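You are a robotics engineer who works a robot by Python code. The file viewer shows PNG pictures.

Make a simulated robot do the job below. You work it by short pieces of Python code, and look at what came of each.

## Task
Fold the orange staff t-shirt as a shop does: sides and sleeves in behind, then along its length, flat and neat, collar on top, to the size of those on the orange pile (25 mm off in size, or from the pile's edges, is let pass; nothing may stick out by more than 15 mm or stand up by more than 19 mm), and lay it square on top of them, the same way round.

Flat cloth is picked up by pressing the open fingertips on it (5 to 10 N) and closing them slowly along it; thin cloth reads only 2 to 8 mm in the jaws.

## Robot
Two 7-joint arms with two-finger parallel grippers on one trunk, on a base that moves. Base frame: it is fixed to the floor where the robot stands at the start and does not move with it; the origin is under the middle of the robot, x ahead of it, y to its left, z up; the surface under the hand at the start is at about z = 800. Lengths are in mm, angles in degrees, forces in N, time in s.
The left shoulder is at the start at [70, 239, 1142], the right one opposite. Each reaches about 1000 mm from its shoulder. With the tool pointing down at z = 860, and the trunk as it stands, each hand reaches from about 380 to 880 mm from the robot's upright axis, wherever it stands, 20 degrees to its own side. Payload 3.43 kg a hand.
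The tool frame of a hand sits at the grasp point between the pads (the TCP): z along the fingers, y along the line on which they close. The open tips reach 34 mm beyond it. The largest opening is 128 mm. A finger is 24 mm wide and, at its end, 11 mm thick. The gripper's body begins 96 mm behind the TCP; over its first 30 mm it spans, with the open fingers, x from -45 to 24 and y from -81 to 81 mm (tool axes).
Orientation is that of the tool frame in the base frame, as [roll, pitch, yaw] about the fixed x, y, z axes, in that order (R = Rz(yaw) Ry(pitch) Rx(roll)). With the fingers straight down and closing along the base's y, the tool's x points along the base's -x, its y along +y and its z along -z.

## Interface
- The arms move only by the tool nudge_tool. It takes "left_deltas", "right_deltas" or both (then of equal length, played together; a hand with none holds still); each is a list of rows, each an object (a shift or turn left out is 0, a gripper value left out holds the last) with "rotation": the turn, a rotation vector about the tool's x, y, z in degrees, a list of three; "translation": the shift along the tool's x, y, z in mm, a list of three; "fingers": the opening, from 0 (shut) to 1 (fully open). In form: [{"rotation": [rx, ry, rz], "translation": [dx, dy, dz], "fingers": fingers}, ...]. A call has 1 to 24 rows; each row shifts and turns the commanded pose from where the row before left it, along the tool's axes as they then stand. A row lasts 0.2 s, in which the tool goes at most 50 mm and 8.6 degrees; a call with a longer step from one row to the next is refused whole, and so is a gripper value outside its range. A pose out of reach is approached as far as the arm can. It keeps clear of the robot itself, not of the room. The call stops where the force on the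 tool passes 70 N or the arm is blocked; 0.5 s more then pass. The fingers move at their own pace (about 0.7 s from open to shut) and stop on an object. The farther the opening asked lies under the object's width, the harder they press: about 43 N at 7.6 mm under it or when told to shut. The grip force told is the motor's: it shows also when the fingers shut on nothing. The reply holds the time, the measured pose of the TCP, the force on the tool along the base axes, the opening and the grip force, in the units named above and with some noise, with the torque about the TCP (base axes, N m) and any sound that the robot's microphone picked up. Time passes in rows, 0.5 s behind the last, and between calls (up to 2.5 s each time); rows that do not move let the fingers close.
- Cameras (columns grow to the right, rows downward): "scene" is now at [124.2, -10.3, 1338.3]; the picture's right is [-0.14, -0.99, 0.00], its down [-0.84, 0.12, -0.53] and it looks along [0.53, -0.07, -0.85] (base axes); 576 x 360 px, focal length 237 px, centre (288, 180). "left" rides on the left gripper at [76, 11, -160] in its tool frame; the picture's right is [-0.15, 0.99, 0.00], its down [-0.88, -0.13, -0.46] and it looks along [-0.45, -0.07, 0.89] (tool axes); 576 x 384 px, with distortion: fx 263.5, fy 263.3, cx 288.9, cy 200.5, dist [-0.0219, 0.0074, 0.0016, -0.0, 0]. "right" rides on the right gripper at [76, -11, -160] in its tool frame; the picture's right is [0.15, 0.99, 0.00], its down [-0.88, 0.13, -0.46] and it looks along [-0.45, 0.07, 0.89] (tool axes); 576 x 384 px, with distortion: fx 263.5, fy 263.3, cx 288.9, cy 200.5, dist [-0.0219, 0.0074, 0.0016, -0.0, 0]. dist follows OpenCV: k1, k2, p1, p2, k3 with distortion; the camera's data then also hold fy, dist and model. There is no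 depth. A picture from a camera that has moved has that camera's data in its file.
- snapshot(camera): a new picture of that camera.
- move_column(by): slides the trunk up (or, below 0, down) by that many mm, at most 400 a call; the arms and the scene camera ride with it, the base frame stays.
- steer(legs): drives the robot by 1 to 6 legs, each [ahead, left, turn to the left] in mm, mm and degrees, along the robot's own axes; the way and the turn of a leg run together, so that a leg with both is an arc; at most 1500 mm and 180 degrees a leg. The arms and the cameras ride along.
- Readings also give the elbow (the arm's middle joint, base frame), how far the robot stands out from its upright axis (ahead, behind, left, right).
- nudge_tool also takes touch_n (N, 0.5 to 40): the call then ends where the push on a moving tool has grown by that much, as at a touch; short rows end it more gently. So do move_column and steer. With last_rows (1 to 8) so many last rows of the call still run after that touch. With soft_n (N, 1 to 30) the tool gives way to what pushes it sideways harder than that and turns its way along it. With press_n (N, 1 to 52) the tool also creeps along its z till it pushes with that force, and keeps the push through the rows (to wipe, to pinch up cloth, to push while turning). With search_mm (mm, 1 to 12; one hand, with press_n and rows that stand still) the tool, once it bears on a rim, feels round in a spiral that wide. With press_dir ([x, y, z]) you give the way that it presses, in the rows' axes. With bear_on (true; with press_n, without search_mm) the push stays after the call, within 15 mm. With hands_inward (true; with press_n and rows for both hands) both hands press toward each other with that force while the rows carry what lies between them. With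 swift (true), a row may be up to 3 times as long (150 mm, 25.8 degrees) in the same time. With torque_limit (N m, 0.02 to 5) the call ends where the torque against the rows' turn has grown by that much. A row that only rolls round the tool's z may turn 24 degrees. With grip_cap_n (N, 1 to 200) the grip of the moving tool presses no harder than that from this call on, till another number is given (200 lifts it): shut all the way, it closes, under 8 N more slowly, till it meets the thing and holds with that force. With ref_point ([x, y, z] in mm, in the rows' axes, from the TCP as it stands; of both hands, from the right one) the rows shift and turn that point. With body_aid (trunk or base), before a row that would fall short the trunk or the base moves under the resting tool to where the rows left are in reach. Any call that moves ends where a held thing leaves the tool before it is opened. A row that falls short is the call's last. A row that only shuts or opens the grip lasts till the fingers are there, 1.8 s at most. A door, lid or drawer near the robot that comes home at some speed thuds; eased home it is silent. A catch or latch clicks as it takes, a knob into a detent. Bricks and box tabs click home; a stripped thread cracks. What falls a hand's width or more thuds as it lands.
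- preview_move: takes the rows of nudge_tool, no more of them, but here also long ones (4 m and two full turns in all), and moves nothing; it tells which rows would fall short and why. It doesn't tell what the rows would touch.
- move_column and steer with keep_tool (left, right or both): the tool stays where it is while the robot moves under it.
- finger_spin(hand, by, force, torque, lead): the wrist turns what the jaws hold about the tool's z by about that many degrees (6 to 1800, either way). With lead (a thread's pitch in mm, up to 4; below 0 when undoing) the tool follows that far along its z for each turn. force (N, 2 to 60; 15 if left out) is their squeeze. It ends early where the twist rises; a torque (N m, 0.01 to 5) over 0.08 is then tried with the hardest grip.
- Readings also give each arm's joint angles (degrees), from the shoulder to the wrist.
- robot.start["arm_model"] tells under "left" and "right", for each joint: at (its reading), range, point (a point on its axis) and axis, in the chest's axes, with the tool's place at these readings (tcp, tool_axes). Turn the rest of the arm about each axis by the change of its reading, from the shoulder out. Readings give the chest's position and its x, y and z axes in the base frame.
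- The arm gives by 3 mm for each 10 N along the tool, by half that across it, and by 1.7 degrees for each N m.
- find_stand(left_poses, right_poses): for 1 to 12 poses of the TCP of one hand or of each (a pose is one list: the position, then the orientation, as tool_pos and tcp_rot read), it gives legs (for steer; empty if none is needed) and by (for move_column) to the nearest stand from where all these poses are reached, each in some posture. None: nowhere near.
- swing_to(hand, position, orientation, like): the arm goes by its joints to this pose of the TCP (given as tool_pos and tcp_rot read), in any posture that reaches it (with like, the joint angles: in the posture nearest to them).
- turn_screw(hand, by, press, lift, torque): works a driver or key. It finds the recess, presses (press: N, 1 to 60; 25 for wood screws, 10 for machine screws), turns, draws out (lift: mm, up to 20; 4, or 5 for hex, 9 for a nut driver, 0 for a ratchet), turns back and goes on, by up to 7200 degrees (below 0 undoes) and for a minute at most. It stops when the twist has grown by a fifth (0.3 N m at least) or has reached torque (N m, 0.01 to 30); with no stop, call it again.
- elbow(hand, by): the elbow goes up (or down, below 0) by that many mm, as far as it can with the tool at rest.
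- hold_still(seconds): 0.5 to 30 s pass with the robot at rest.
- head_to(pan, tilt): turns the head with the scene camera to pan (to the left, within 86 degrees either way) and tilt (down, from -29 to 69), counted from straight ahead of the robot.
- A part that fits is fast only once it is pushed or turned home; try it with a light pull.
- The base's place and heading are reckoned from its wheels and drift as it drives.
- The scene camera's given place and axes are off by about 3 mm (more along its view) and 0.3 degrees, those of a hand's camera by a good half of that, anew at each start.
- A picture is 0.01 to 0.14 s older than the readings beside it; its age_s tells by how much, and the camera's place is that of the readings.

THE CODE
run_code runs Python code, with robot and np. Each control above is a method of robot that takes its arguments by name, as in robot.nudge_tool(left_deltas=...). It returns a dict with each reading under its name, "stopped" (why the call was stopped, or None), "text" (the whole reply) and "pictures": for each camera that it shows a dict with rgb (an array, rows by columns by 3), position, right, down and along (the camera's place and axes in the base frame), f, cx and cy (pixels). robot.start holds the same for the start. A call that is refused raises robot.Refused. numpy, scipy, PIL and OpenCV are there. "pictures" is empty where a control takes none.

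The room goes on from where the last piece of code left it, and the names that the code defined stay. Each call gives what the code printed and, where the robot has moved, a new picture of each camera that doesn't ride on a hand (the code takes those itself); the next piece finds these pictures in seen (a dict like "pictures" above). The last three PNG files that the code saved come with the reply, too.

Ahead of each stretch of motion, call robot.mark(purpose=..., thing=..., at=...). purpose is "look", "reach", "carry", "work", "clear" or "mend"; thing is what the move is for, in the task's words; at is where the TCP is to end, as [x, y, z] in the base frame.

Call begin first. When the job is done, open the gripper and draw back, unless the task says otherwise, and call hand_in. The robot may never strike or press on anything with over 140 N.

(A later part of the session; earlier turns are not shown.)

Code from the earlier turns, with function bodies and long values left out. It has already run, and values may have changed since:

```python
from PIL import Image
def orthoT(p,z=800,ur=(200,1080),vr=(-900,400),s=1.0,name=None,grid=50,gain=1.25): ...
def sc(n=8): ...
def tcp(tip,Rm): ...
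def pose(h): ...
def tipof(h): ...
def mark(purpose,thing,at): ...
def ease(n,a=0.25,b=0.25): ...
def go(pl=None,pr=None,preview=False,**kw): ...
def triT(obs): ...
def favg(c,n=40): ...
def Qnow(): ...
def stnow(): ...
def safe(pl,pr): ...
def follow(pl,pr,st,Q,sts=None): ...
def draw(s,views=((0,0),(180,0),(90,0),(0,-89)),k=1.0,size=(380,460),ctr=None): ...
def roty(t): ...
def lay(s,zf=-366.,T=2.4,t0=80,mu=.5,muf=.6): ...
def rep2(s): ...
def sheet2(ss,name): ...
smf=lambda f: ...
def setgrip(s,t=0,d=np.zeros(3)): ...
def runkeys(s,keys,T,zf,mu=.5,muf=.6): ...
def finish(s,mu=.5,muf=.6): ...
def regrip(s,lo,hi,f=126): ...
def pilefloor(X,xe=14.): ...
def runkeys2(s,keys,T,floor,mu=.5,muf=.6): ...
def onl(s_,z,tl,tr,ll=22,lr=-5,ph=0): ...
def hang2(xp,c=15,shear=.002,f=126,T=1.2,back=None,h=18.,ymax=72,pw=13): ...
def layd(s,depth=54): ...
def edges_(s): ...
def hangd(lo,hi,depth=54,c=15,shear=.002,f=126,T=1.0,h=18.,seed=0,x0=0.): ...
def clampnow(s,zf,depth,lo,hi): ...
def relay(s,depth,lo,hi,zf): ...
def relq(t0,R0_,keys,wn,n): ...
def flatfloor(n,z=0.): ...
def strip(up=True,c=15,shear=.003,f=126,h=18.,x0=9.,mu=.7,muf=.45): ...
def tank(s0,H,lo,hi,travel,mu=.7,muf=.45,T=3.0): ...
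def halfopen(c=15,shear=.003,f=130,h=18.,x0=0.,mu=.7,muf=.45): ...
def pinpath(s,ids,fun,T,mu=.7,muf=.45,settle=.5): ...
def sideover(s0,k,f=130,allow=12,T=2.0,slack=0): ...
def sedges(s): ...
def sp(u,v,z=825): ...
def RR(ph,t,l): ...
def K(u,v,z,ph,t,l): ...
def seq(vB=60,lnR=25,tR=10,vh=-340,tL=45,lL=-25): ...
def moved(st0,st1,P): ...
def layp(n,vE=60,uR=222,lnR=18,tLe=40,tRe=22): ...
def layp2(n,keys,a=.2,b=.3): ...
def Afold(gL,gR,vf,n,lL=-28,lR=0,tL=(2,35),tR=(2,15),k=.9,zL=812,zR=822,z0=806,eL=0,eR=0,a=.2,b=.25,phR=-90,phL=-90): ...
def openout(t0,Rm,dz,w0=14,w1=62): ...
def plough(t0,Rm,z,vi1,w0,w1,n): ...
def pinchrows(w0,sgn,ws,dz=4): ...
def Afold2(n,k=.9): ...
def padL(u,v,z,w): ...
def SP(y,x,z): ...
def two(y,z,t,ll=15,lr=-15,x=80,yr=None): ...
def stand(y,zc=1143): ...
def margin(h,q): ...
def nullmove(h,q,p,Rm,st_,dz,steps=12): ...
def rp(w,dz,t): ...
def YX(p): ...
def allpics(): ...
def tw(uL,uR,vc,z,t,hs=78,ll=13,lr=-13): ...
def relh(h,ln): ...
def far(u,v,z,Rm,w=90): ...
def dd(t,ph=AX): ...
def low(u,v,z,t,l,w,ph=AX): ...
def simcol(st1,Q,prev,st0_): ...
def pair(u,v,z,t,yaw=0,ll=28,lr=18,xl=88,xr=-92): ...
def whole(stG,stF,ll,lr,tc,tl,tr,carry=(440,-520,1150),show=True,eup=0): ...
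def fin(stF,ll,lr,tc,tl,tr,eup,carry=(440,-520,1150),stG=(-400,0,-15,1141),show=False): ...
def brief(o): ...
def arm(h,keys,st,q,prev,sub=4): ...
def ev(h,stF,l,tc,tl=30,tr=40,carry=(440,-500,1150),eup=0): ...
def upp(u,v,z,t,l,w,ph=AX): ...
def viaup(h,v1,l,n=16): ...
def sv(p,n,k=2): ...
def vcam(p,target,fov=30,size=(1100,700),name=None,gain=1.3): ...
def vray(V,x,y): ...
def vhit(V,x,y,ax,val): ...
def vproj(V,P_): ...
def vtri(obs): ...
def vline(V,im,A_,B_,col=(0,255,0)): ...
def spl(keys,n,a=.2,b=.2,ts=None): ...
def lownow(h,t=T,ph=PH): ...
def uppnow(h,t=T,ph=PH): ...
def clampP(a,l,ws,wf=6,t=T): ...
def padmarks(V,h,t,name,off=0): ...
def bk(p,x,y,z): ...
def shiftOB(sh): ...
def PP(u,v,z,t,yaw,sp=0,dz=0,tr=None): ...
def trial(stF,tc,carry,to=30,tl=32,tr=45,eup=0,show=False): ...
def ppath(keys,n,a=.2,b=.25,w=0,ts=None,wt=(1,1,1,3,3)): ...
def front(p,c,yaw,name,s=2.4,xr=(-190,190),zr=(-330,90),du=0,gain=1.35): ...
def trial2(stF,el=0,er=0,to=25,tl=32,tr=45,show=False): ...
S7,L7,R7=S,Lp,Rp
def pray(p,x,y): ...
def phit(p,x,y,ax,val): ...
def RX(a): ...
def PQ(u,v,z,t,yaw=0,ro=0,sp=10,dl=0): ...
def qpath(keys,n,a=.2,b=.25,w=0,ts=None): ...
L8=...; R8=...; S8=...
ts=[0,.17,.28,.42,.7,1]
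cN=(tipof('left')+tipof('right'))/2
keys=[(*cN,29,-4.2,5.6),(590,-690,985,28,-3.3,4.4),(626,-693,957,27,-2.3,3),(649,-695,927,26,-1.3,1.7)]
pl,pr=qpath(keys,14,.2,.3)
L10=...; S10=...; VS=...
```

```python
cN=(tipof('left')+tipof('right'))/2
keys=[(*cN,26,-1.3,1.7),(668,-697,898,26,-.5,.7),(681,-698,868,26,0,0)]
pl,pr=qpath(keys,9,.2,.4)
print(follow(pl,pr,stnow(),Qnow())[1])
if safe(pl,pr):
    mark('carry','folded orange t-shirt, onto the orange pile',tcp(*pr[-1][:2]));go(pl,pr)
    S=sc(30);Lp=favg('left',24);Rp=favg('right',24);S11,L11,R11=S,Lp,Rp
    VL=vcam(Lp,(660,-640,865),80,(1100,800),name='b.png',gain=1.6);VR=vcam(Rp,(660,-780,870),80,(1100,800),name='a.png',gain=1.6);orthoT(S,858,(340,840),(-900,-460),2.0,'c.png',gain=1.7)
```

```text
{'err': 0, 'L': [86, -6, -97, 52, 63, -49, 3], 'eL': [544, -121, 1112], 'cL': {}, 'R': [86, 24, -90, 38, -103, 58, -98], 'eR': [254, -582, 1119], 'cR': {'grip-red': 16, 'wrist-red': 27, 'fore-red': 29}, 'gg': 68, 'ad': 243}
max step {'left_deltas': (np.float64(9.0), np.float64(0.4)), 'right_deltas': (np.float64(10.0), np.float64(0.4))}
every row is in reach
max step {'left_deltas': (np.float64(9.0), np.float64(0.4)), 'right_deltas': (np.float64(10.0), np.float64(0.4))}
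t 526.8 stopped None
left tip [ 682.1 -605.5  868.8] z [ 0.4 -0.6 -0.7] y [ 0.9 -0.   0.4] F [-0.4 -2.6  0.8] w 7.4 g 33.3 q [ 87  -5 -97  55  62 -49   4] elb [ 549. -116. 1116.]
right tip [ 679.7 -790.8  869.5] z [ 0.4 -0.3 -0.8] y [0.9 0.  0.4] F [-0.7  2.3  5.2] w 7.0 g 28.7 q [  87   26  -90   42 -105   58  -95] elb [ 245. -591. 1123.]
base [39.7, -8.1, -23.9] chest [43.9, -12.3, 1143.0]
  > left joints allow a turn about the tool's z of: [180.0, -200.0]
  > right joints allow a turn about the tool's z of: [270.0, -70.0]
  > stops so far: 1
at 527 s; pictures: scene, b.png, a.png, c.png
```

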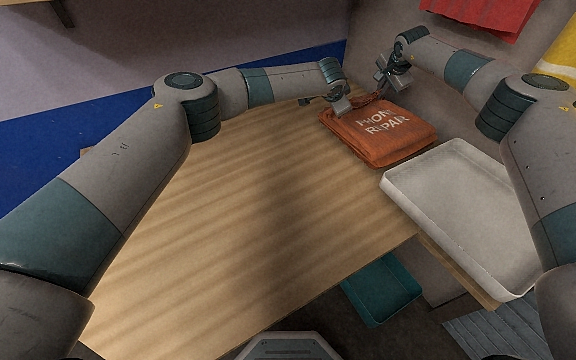

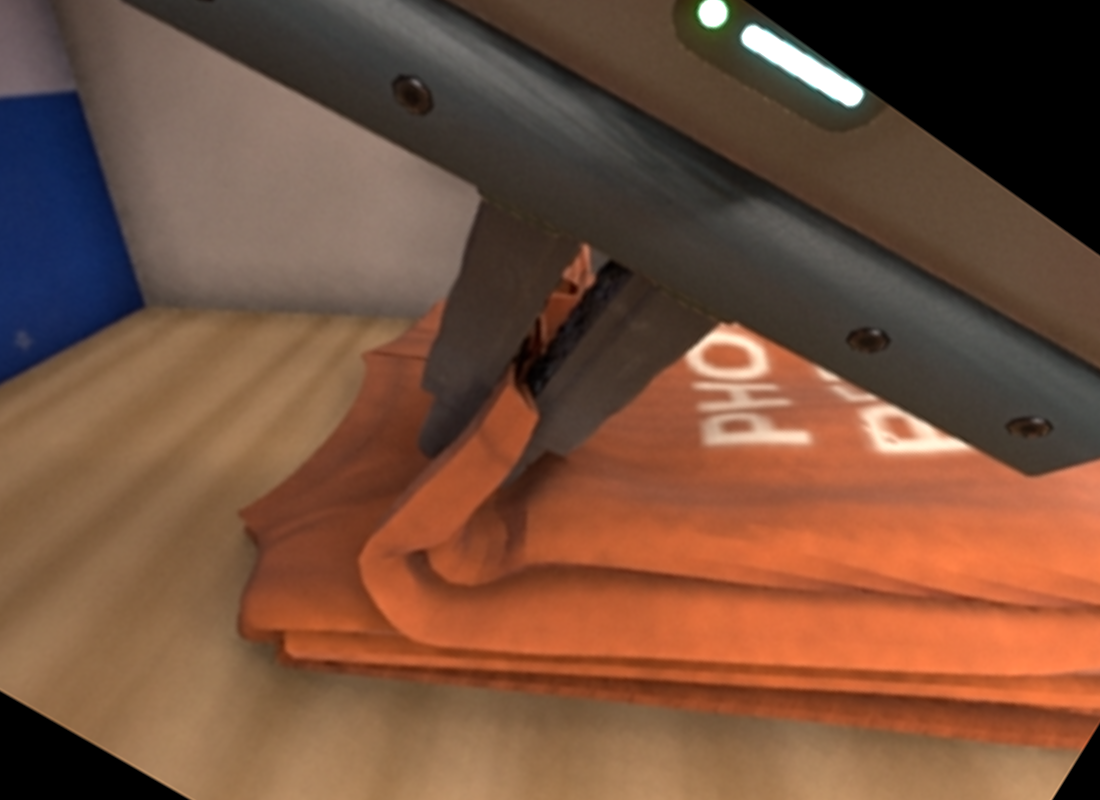

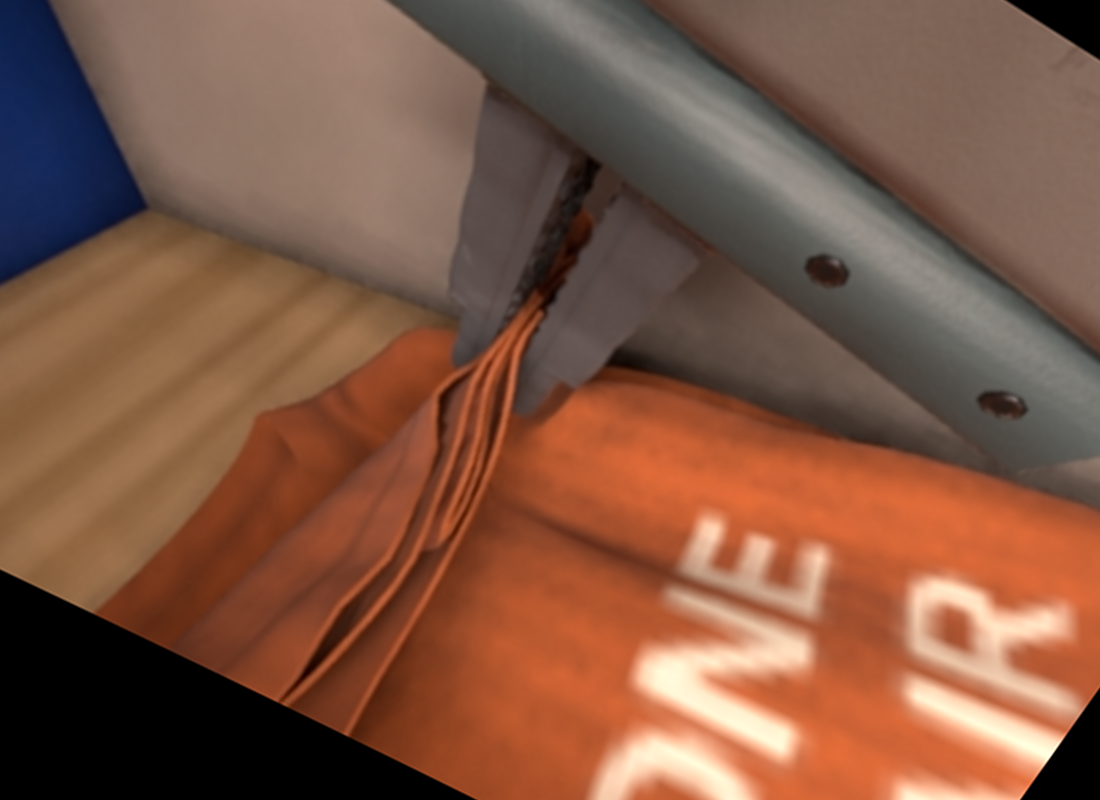

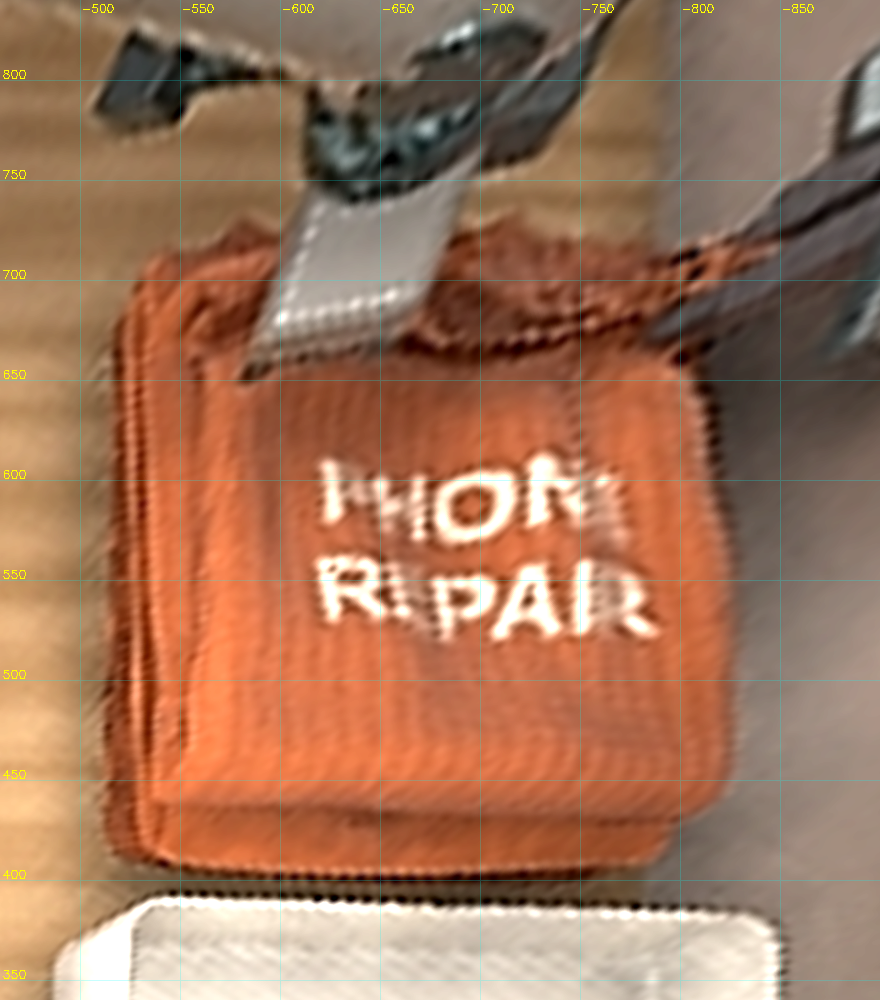

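```python
S=sc(80);S11=S
VS=vcam(S,(470,-680,845),26,(1200,900),gain=1.8);im=VS['im'].copy()
Image.fromarray(im).save('a.png')
for z,col in((837,(0,255,0)),(850,(0,255,255))):
    for u in(420,440): vline(VS,im,(u,-555,z),(u,-829,z),col)
    vline(VS,im,(420,-555,z),(560,-555,z),col);vline(VS,im,(420,-829,z),(560,-829,z),col)
Image.fromarray(im).save('b.png')
V7=vcam(S7,(470,-680,845),26,(1200,900),gain=1.8,name='c.png')
```

```text
at 527 s; pictures: a.png, b.png, c.png
```

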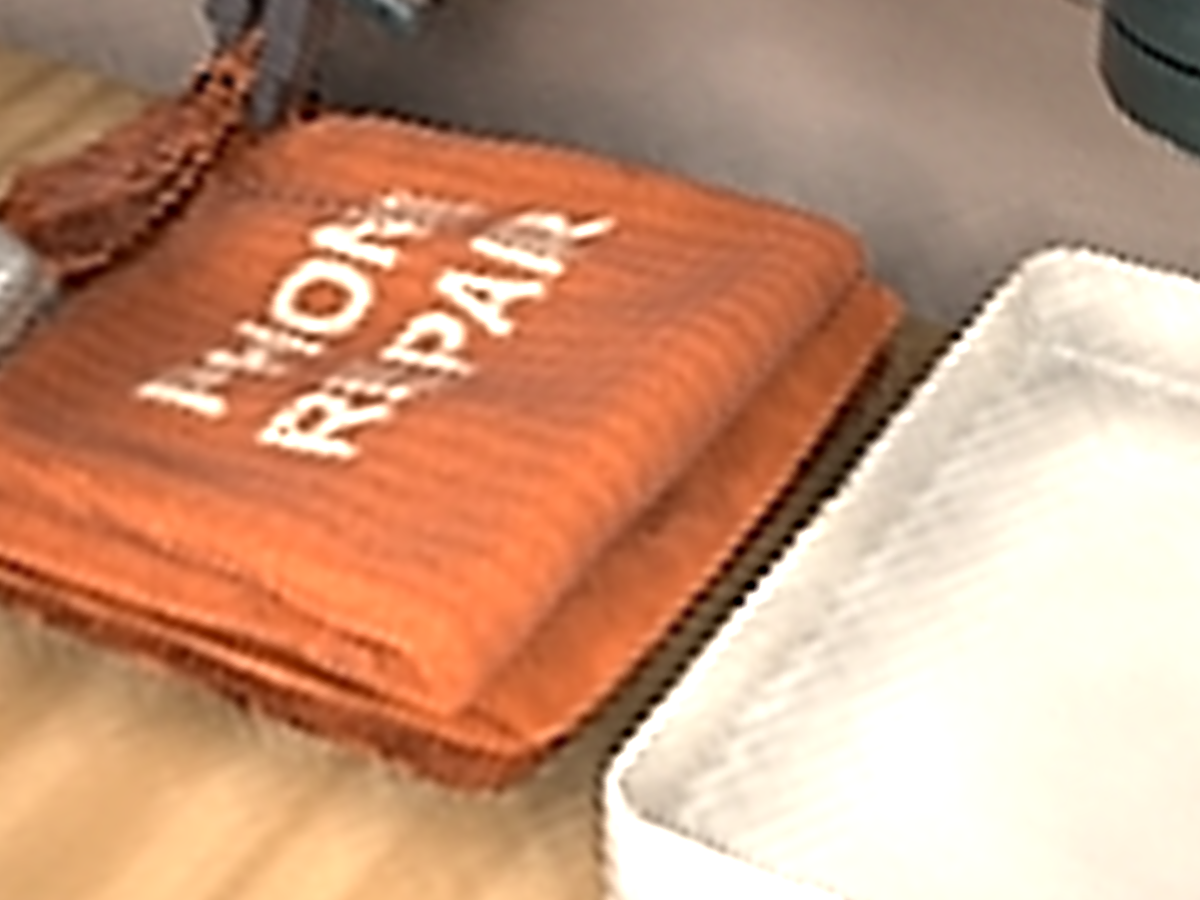

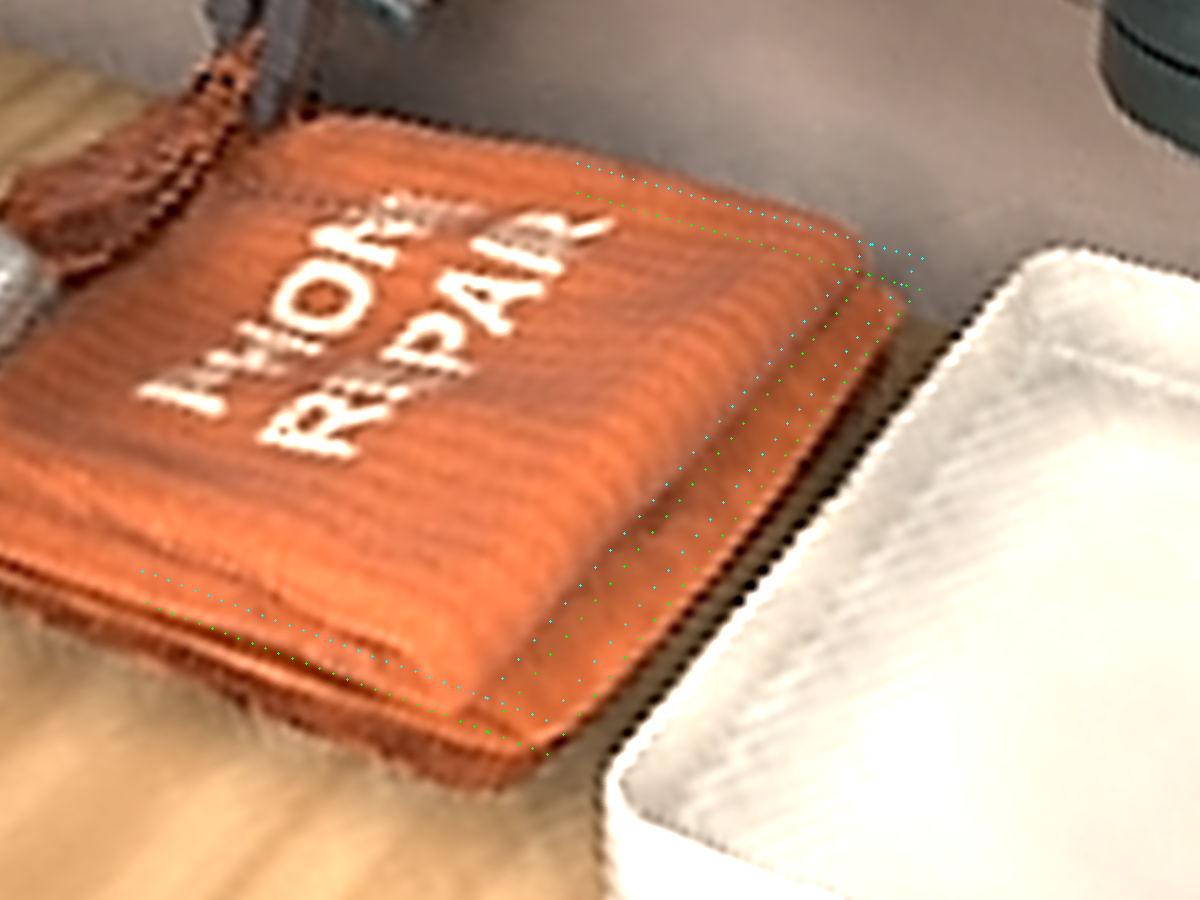

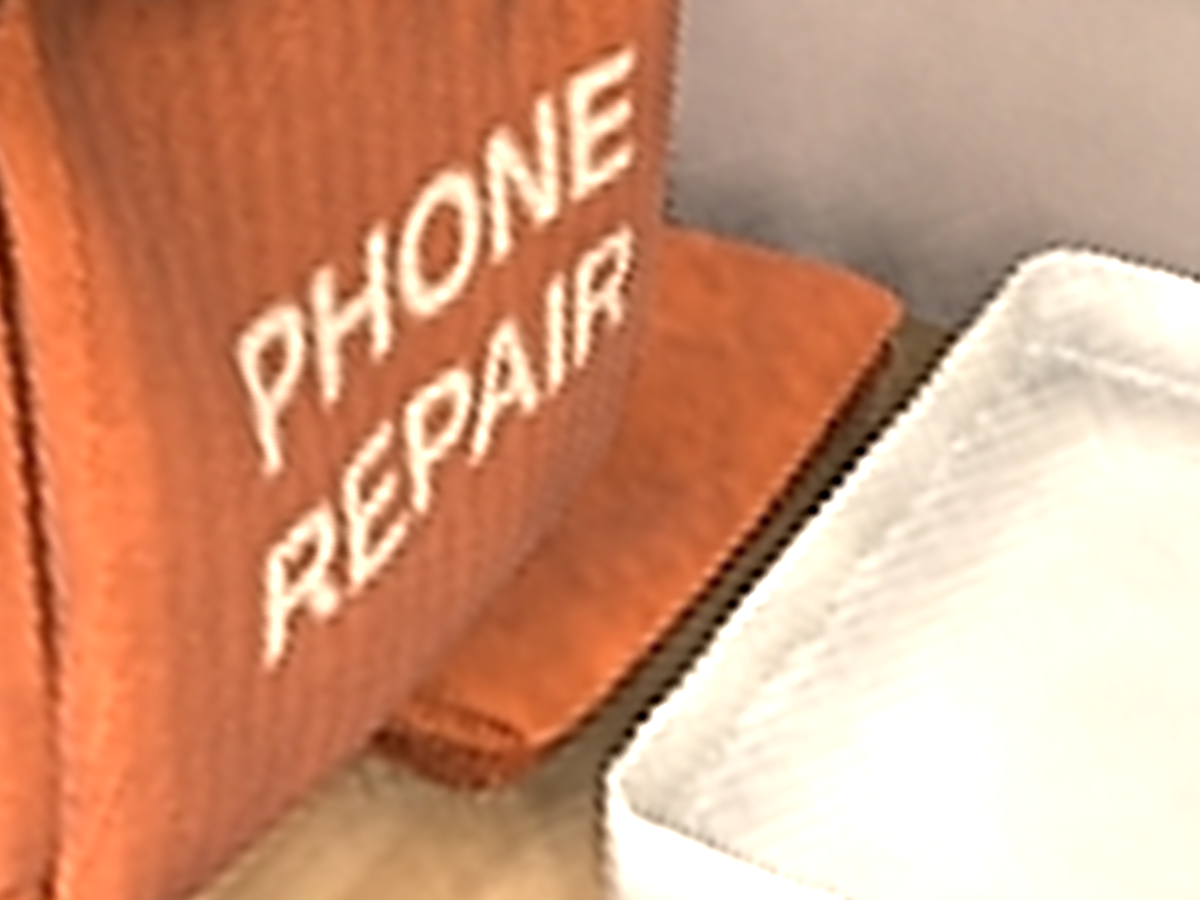

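```python
def shiftrows(dl,dr,n,w=0):
    s=ease(n,.3,.3)
    return [(tipof('left')+np.array(dl)*f,pose('left')[1],w) for f in s],[(tipof('right')+np.array(dr)*f,pose('right')[1],w) for f in s]
pl,pr=shiftrows((-9,0,0),(-9,0,0),4)
if safe(pl,pr):
    mark('work','folded orange t-shirt, squared on the pile',tcp(*pr[-1][:2]));go(pl,pr)
    S=sc(60);S12=S;Lp=favg('left',20);L12=Lp
    VS=vcam(S,(470,-680,845),26,(1200,900),gain=1.8);im=VS['im'].copy()
    for z,col in((850,(0,255,255)),):
        for u in(420,440): vline(VS,im,(u,-555,z),(u,-829,z),col)
    Image.fromarray(im).save('a.png');VL=vcam(Lp,(660,-640,865),80,(1100,800),name='b.png',gain=1.6)
```

```text
max step {'left_deltas': (np.float64(2.9), np.float64(0.0)), 'right_deltas': (np.float64(2.9), np.float64(0.0))}
every row is in reach
max step {'left_deltas': (np.float64(2.9), np.float64(0.0)), 'right_deltas': (np.float64(2.9), np.float64(0.0))}
t 527.9 stopped None
left tip [ 673.7 -605.3  868.6] z [ 0.4 -0.6 -0.7] y [0.9 0.  0.5] F [ 2.  -2.9  1.5] w 7.4 g 32.5 q [ 87  -5 -98  57  61 -50   7] elb [ 550. -115. 1117.]
right tip [ 672.5 -789.9  869.2] z [ 0.4 -0.3 -0.8] y [0.9 0.  0.4] F [0.7 2.  4.8] w 7.0 g 29.2 q [  87   28  -91   46 -105   58  -93] elb [ 233. -600. 1123.]
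base [39.8, -8.1, -23.9] chest [44.1, -12.2, 1143.0]
  > left joints allow a turn about the tool's z of: [180.0, -200.0]
  > right joints allow a turn about the tool's z of: [270.0, -70.0]
  > stops so far: 1
at 528 s; pictures: scene, a.png, b.png
```

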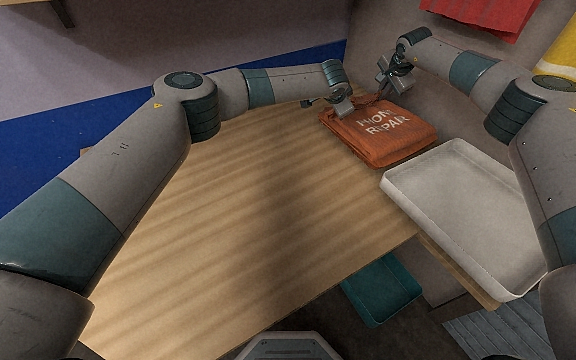

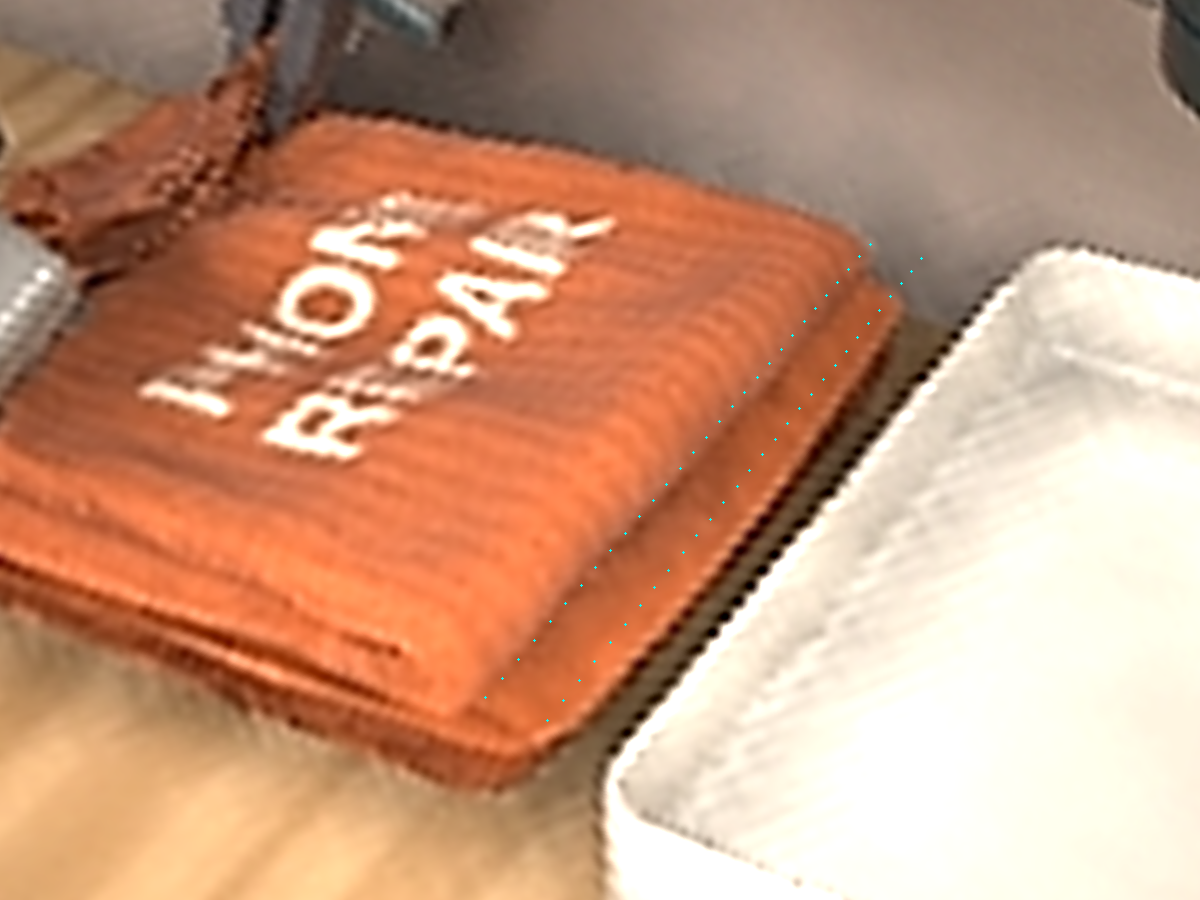

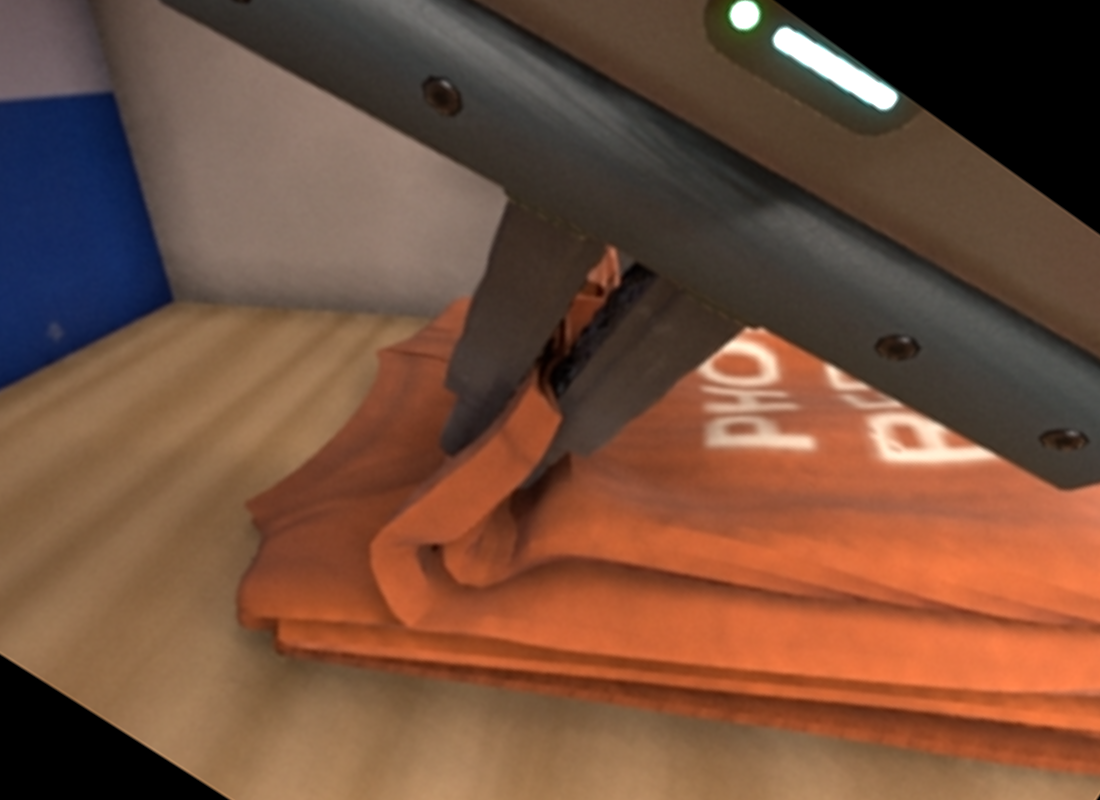

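```python
cN=(tipof('left')+tipof('right'))/2
keys=[(*cN,26,0,0),(628,-695,915,27,-1.5,2),(540,-687,998,28,-4.2,5.6),(470,-681,1066,28,-4.5,6),(412,-676,1124,27,-4.5,6)]
pl,pr=qpath(keys,18,.2,.3)
print(follow(pl,pr,stnow(),Qnow())[1])
if safe(pl,pr):
    mark('mend','folded orange t-shirt, lying too far back on the pile',tcp(*pr[-1][:2]));go(pl,pr)
    S=sc(30);S13=S;Lp=favg('left',16);L13=Lp
    VS=vcam(S,(440,-660,970),40,(1000,900),name='a.png',gain=1.6);sv(Lp,'b.png')
```

```text
{'err': 0, 'L': [108, -8, -86, 89, 64, -73, 33], 'eL': [516, -123, 1275], 'cL': {}, 'R': [113, 62, -89, 99, -105, 88, -77], 'eR': [-20, -674, 1235], 'cR': {'wrist-red': 29, 'fore-red': 33, 'grip-red': 5, 'grip-red2': 39, 'elbow-yellow': 32, 'upper-yellow': 35, 'grip-yellow': 17, 'grip-rail': 32, 'wrist-yellow': 43}, 'gg': 68, 'ad': 247}
max step {'left_deltas': (np.float64(24.8), np.float64(1.2)), 'right_deltas': (np.float64(26.3), np.float64(1.2))}
every row is in reach
max step {'left_deltas': (np.float64(24.8), np.float64(1.2)), 'right_deltas': (np.float64(26.3), np.float64(1.2))}
t 532.0 stopped None
left tip [ 421. -585. 1115.] z [ 0.3 -0.7 -0.7] y [ 0.9 -0.   0.4] F [ 1.1 -2.8 -2.5] w 7.4 g 32.8 q [108  -8 -85  89  65 -73  33] elb [ 518. -119. 1278.]
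right tip [ 404.  -769.6 1134.1] z [ 0.4 -0.4 -0.8] y [ 0.9 -0.   0.5] F [-0.3  2.9  0.3] w 7.0 g 29.3 q [ 113   62  -88  100 -105   89  -78] elb [ -21. -675. 1234.]
base [39.7, -8.1, -23.9] chest [42.5, -13.0, 1142.3]
  > left joints allow a turn about the tool's z of: [210.0, -170.0]
  > right joints allow a turn about the tool's z of: [250.0, -90.0]
  > stops so far: 1
at 533 s; pictures: scene, a.png, b.png
```

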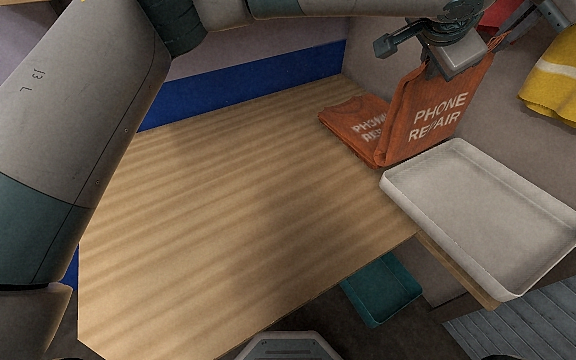

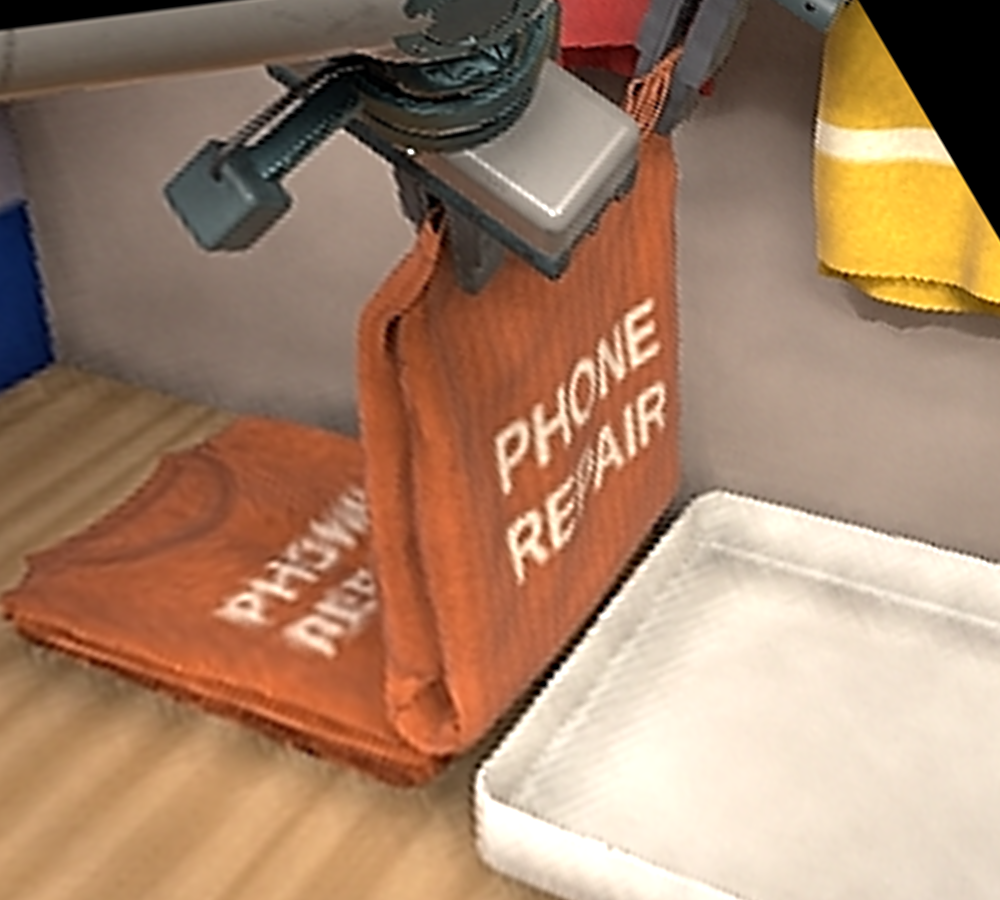

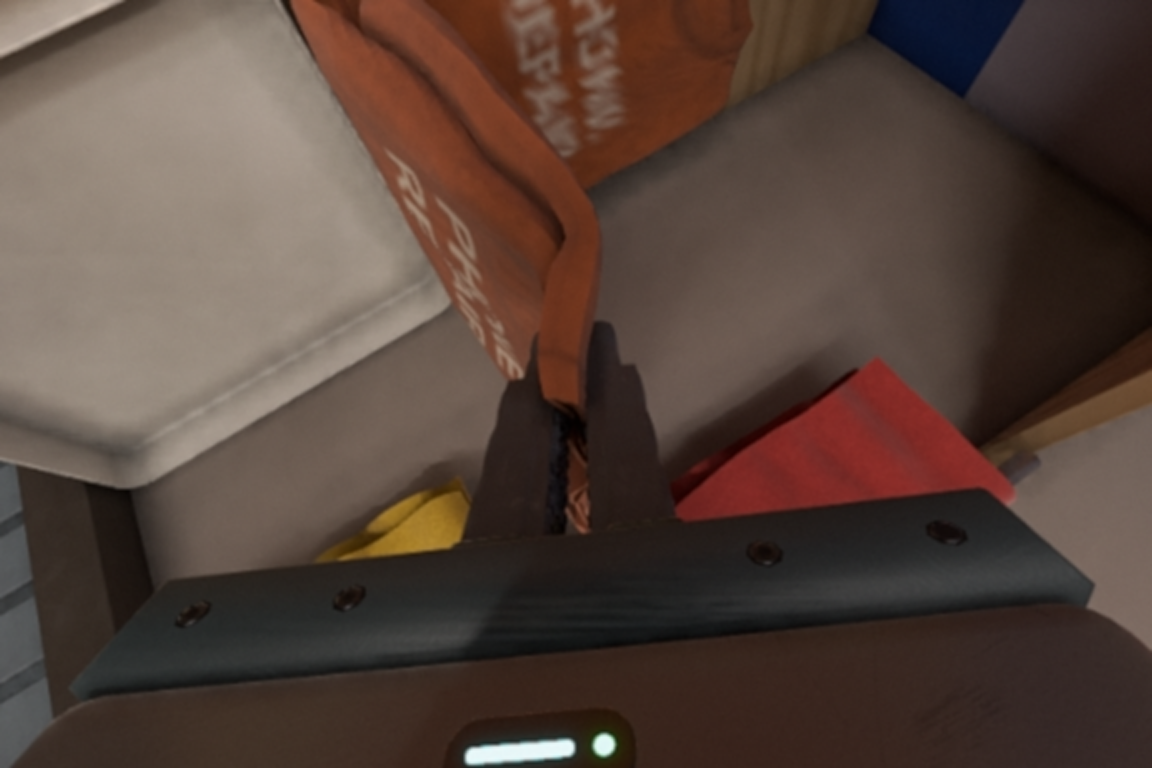

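```python
cN=(tipof('left')+tipof('right'))/2
keys=[(*cN,27,-4.5,6),(440,-678,1117,27,-4.5,6),(482,-681,1075,28,-4.5,6),(530,-686,1026,28,-4.3,5.7),(570,-689,986,28,-3.4,4.5),(604,-693,954,27,-2.3,3),(628,-695,927,26,-1.3,1.7)]
pl,pr=qpath(keys,22,.12,.25)
print(follow(pl,pr,stnow(),Qnow())[1])
def nearview(name='a.png',n=50):
    global S,VS
    S=sc(n);VS=vcam(S,(500,-680,850),30,(1200,900),gain=1.8);im=VS['im'].copy()
    for u in(420,440): vline(VS,im,(u,-555,850),(u,-829,850),(0,255,255))
    Image.fromarray(im).save(name)
if safe(pl,pr):
    mark('carry','folded orange t-shirt, onto the orange pile',tcp(*pr[-1][:2]));go(pl,pr)
    nearview();S14=S;Lp=favg('left',20);L14=Lp;sv(Lp,'b.png');orthoT(S,858,(340,840),(-900,-460),2.0,'c.png',gain=1.7)
```

```text
{'err': 0, 'L': [91, -4, -96, 65, 61, -54, 12], 'eL': [558, -107, 1149], 'cL': {}, 'R': [92, 36, -91, 61, -108, 64, -86], 'eR': [182, -632, 1155], 'cR': {'grip-red': 3, 'grip-yellow': 18, 'wrist-yellow': 43, 'grip-rail': 31, 'grip-red2': 38, 'elbow-yellow': 34, 'upper-yellow': 37, 'wrist-red': 23, 'fore-red': 34}, 'gg': 68, 'ad': 253}
max step {'left_deltas': (np.float64(16.4), np.float64(0.8)), 'right_deltas': (np.float64(16.4), np.float64(0.8))}
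every row is in reach
max step {'left_deltas': (np.float64(16.4), np.float64(0.8)), 'right_deltas': (np.float64(16.4), np.float64(0.8))}
t 537.9 stopped None
left tip [ 631.9 -602.8  925.8] z [ 0.3 -0.6 -0.7] y [ 0.9 -0.   0.4] F [ 0.5 -2.6 -1.6] w 7.4 g 32.7 q [ 92  -3 -96  68  60 -55  14] elb [ 560. -103. 1152.]
right tip [ 624.6 -787.9  929.1] z [ 0.4 -0.3 -0.8] y [ 0.9 -0.   0.4] F [-0.4  2.6  2.1] w 7.0 g 28.5 q [  93   36  -92   63 -108   65  -84] elb [ 176. -636. 1159.]
base [39.7, -8.1, -23.9] chest [44.2, -12.7, 1142.8]
  > left joints allow a turn about the tool's z of: [190.0, -200.0]
  > right joints allow a turn about the tool's z of: [280.0, -90.0]
  > stops so far: 1
at 538 s; pictures: scene, a.png, b.png, c.png
```

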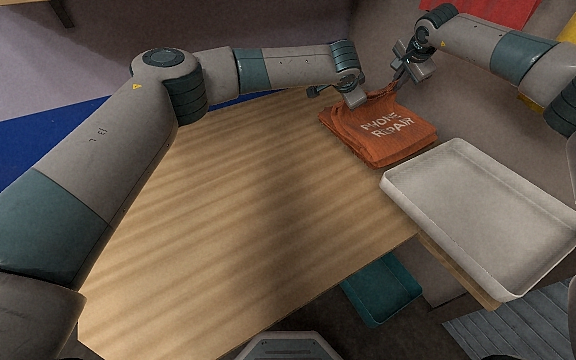

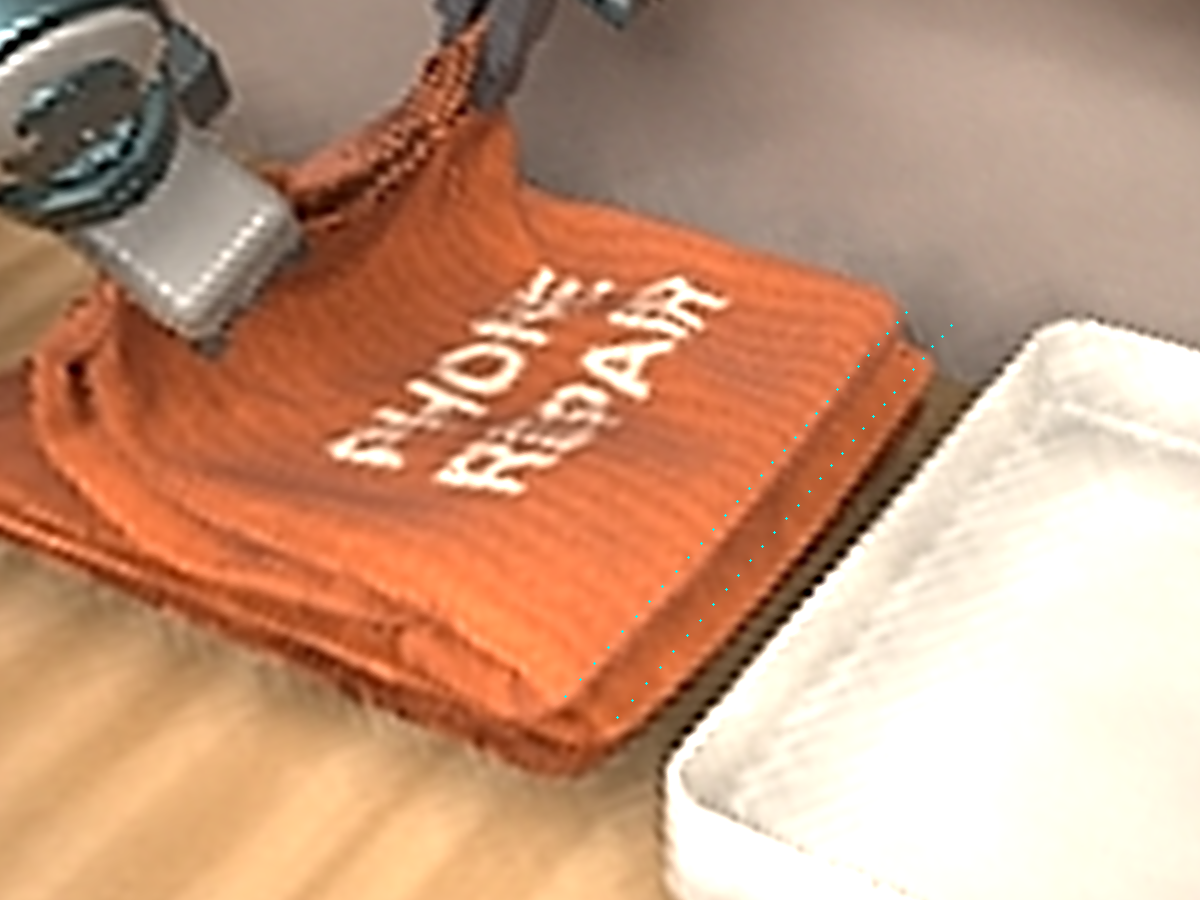

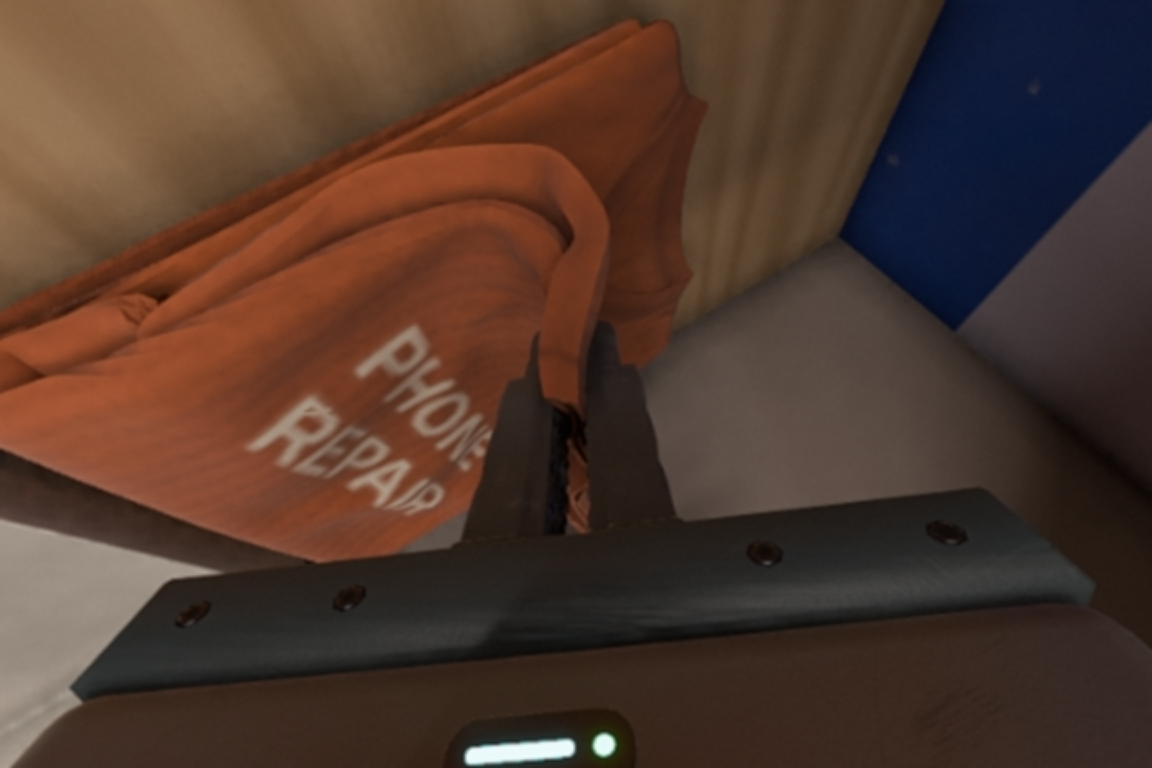

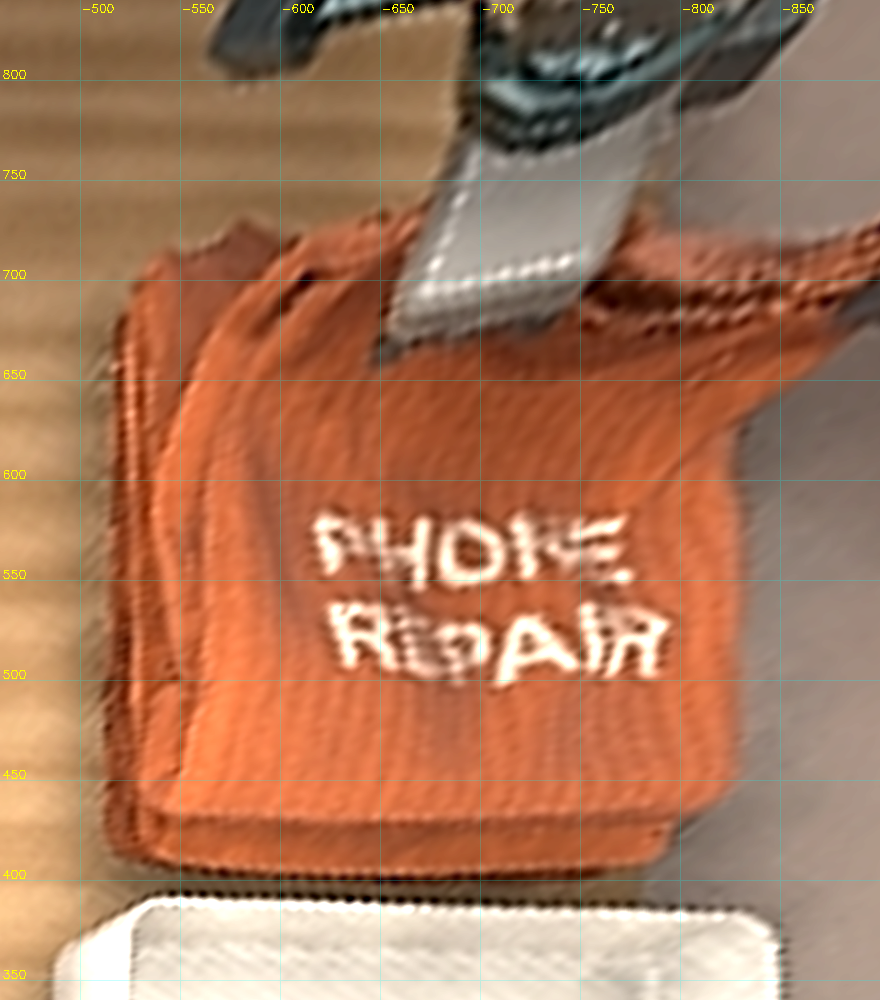

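```python
ims=[]
for nm,Sx,Lx in(('first',S10,L10),('now',S14,L14)):
    A_=vcam(Sx,(500,-610,850),20,(700,520),gain=1.8);B_=vcam(Lx,(510,-610,850),56,(700,520),gain=1.8);ims.append(np.hstack([A_['im'],B_['im']]));globals()['A_'+nm]=A_;globals()['B_'+nm]=B_
Image.fromarray(np.vstack(ims)).save('a.png')
```

```text
at 538 s; pictures: a.png
```

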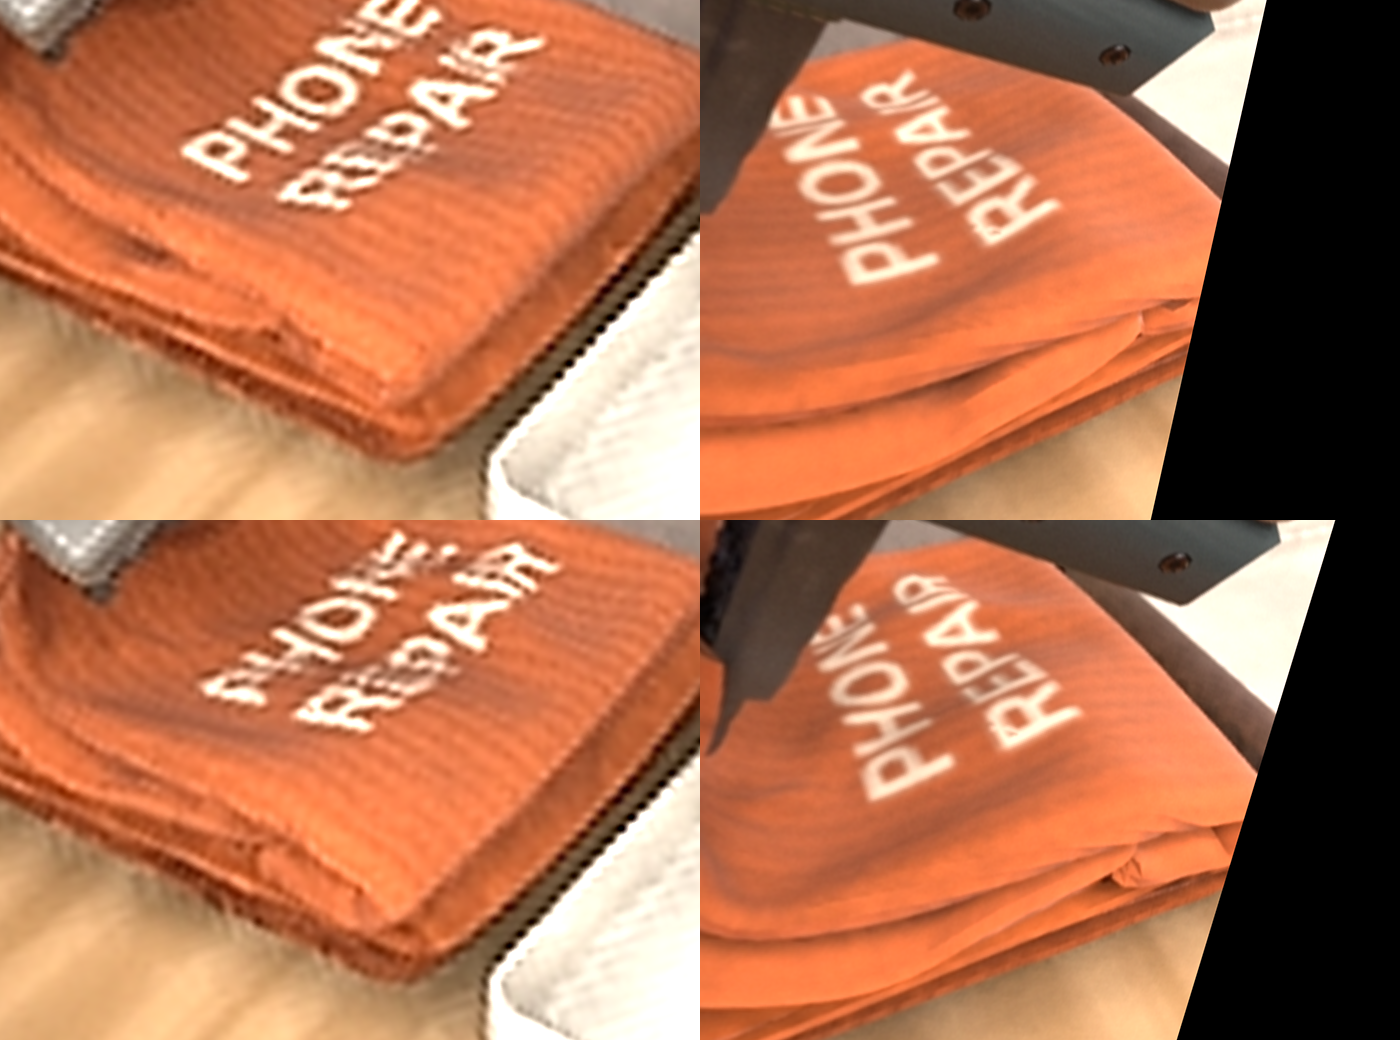

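```python
def line3(VA,a1,a2,VB,b1,b2):
    C,D1=vray(VB,*b1);_,D2=vray(VB,*b2);n=np.cross(D1,D2);out=[]
    for a in(a1,a2):
        C2,D=vray(VA,*a);out.append(np.round(C2+D*((C-C2)@n)/(D@n)))
    return out
print('now fold',line3(A_now,(408,392),(690,85),B_now,(558,255),(360,47)))
print('first fold',line3(A_first,(420,385),(690,118),B_first,(520,203),(405,92)))
for nm,A_,B_,pts in(('first',A_first,B_first,{'P top':((183,153),(153,284)),'P foot':((240,180),(237,262)),'R top':((281,200),(295,245)),'R foot':((340,212),(358,205)),'R2 foot':((545,38),(215,74)),'kink':((285,335),(441,320))}),('now',A_now,B_now,{'P top':((203,170),(172,279)),'P foot':((247,184),(252,247)),'R top':((298,196),(311,229)),'R foot':((366,208),(382,194)),'R2 foot':((560,48),(245,58)),'kink':((265,340),(425,345))})):
    for k,(a,b) in pts.items(): print(nm,k,*vtri([(A_,*a),(B_,*b)]))
```

```text
now fold [array([ 435., -552.,  854.]), array([ 433., -781.,  865.])]
first fold [array([ 433., -556.,  856.]), array([ 420., -752.,  869.])]
first P top [ 589.1 -617.4  865.1] [1.3, 1.3]
first P foot [ 557.3 -614.3  865.1] [0.7, 0.7]
first R top [ 534.1 -610.9  866.5] [0.7, 0.7]
first R foot [ 504.8 -611.2  873.8] [1.9, 1.9]
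first R2 foot [ 504.6 -777.2  865.4] [1.0, 1.0]
first kink [ 497.  -561.5  848.1] [1.8, 1.8]
now P top [ 579.9 -618.4  858.7] [0.7, 0.7]
now P foot [ 549.8 -609.6  869.9] [1.5, 1.5]
now R top [ 525.9 -611.1  871. ] [0.1, 0.1]
now R foot [ 494.6 -613.3  876.5] [0.0, 0.0]
now R2 foot [ 498.4 -780.7  862.4] [0.5, 0.5]
now kink [ 503.4 -557.6  845.7] [2.3, 2.3]
at 538 s; pictures: none, as the robot has not moved
```

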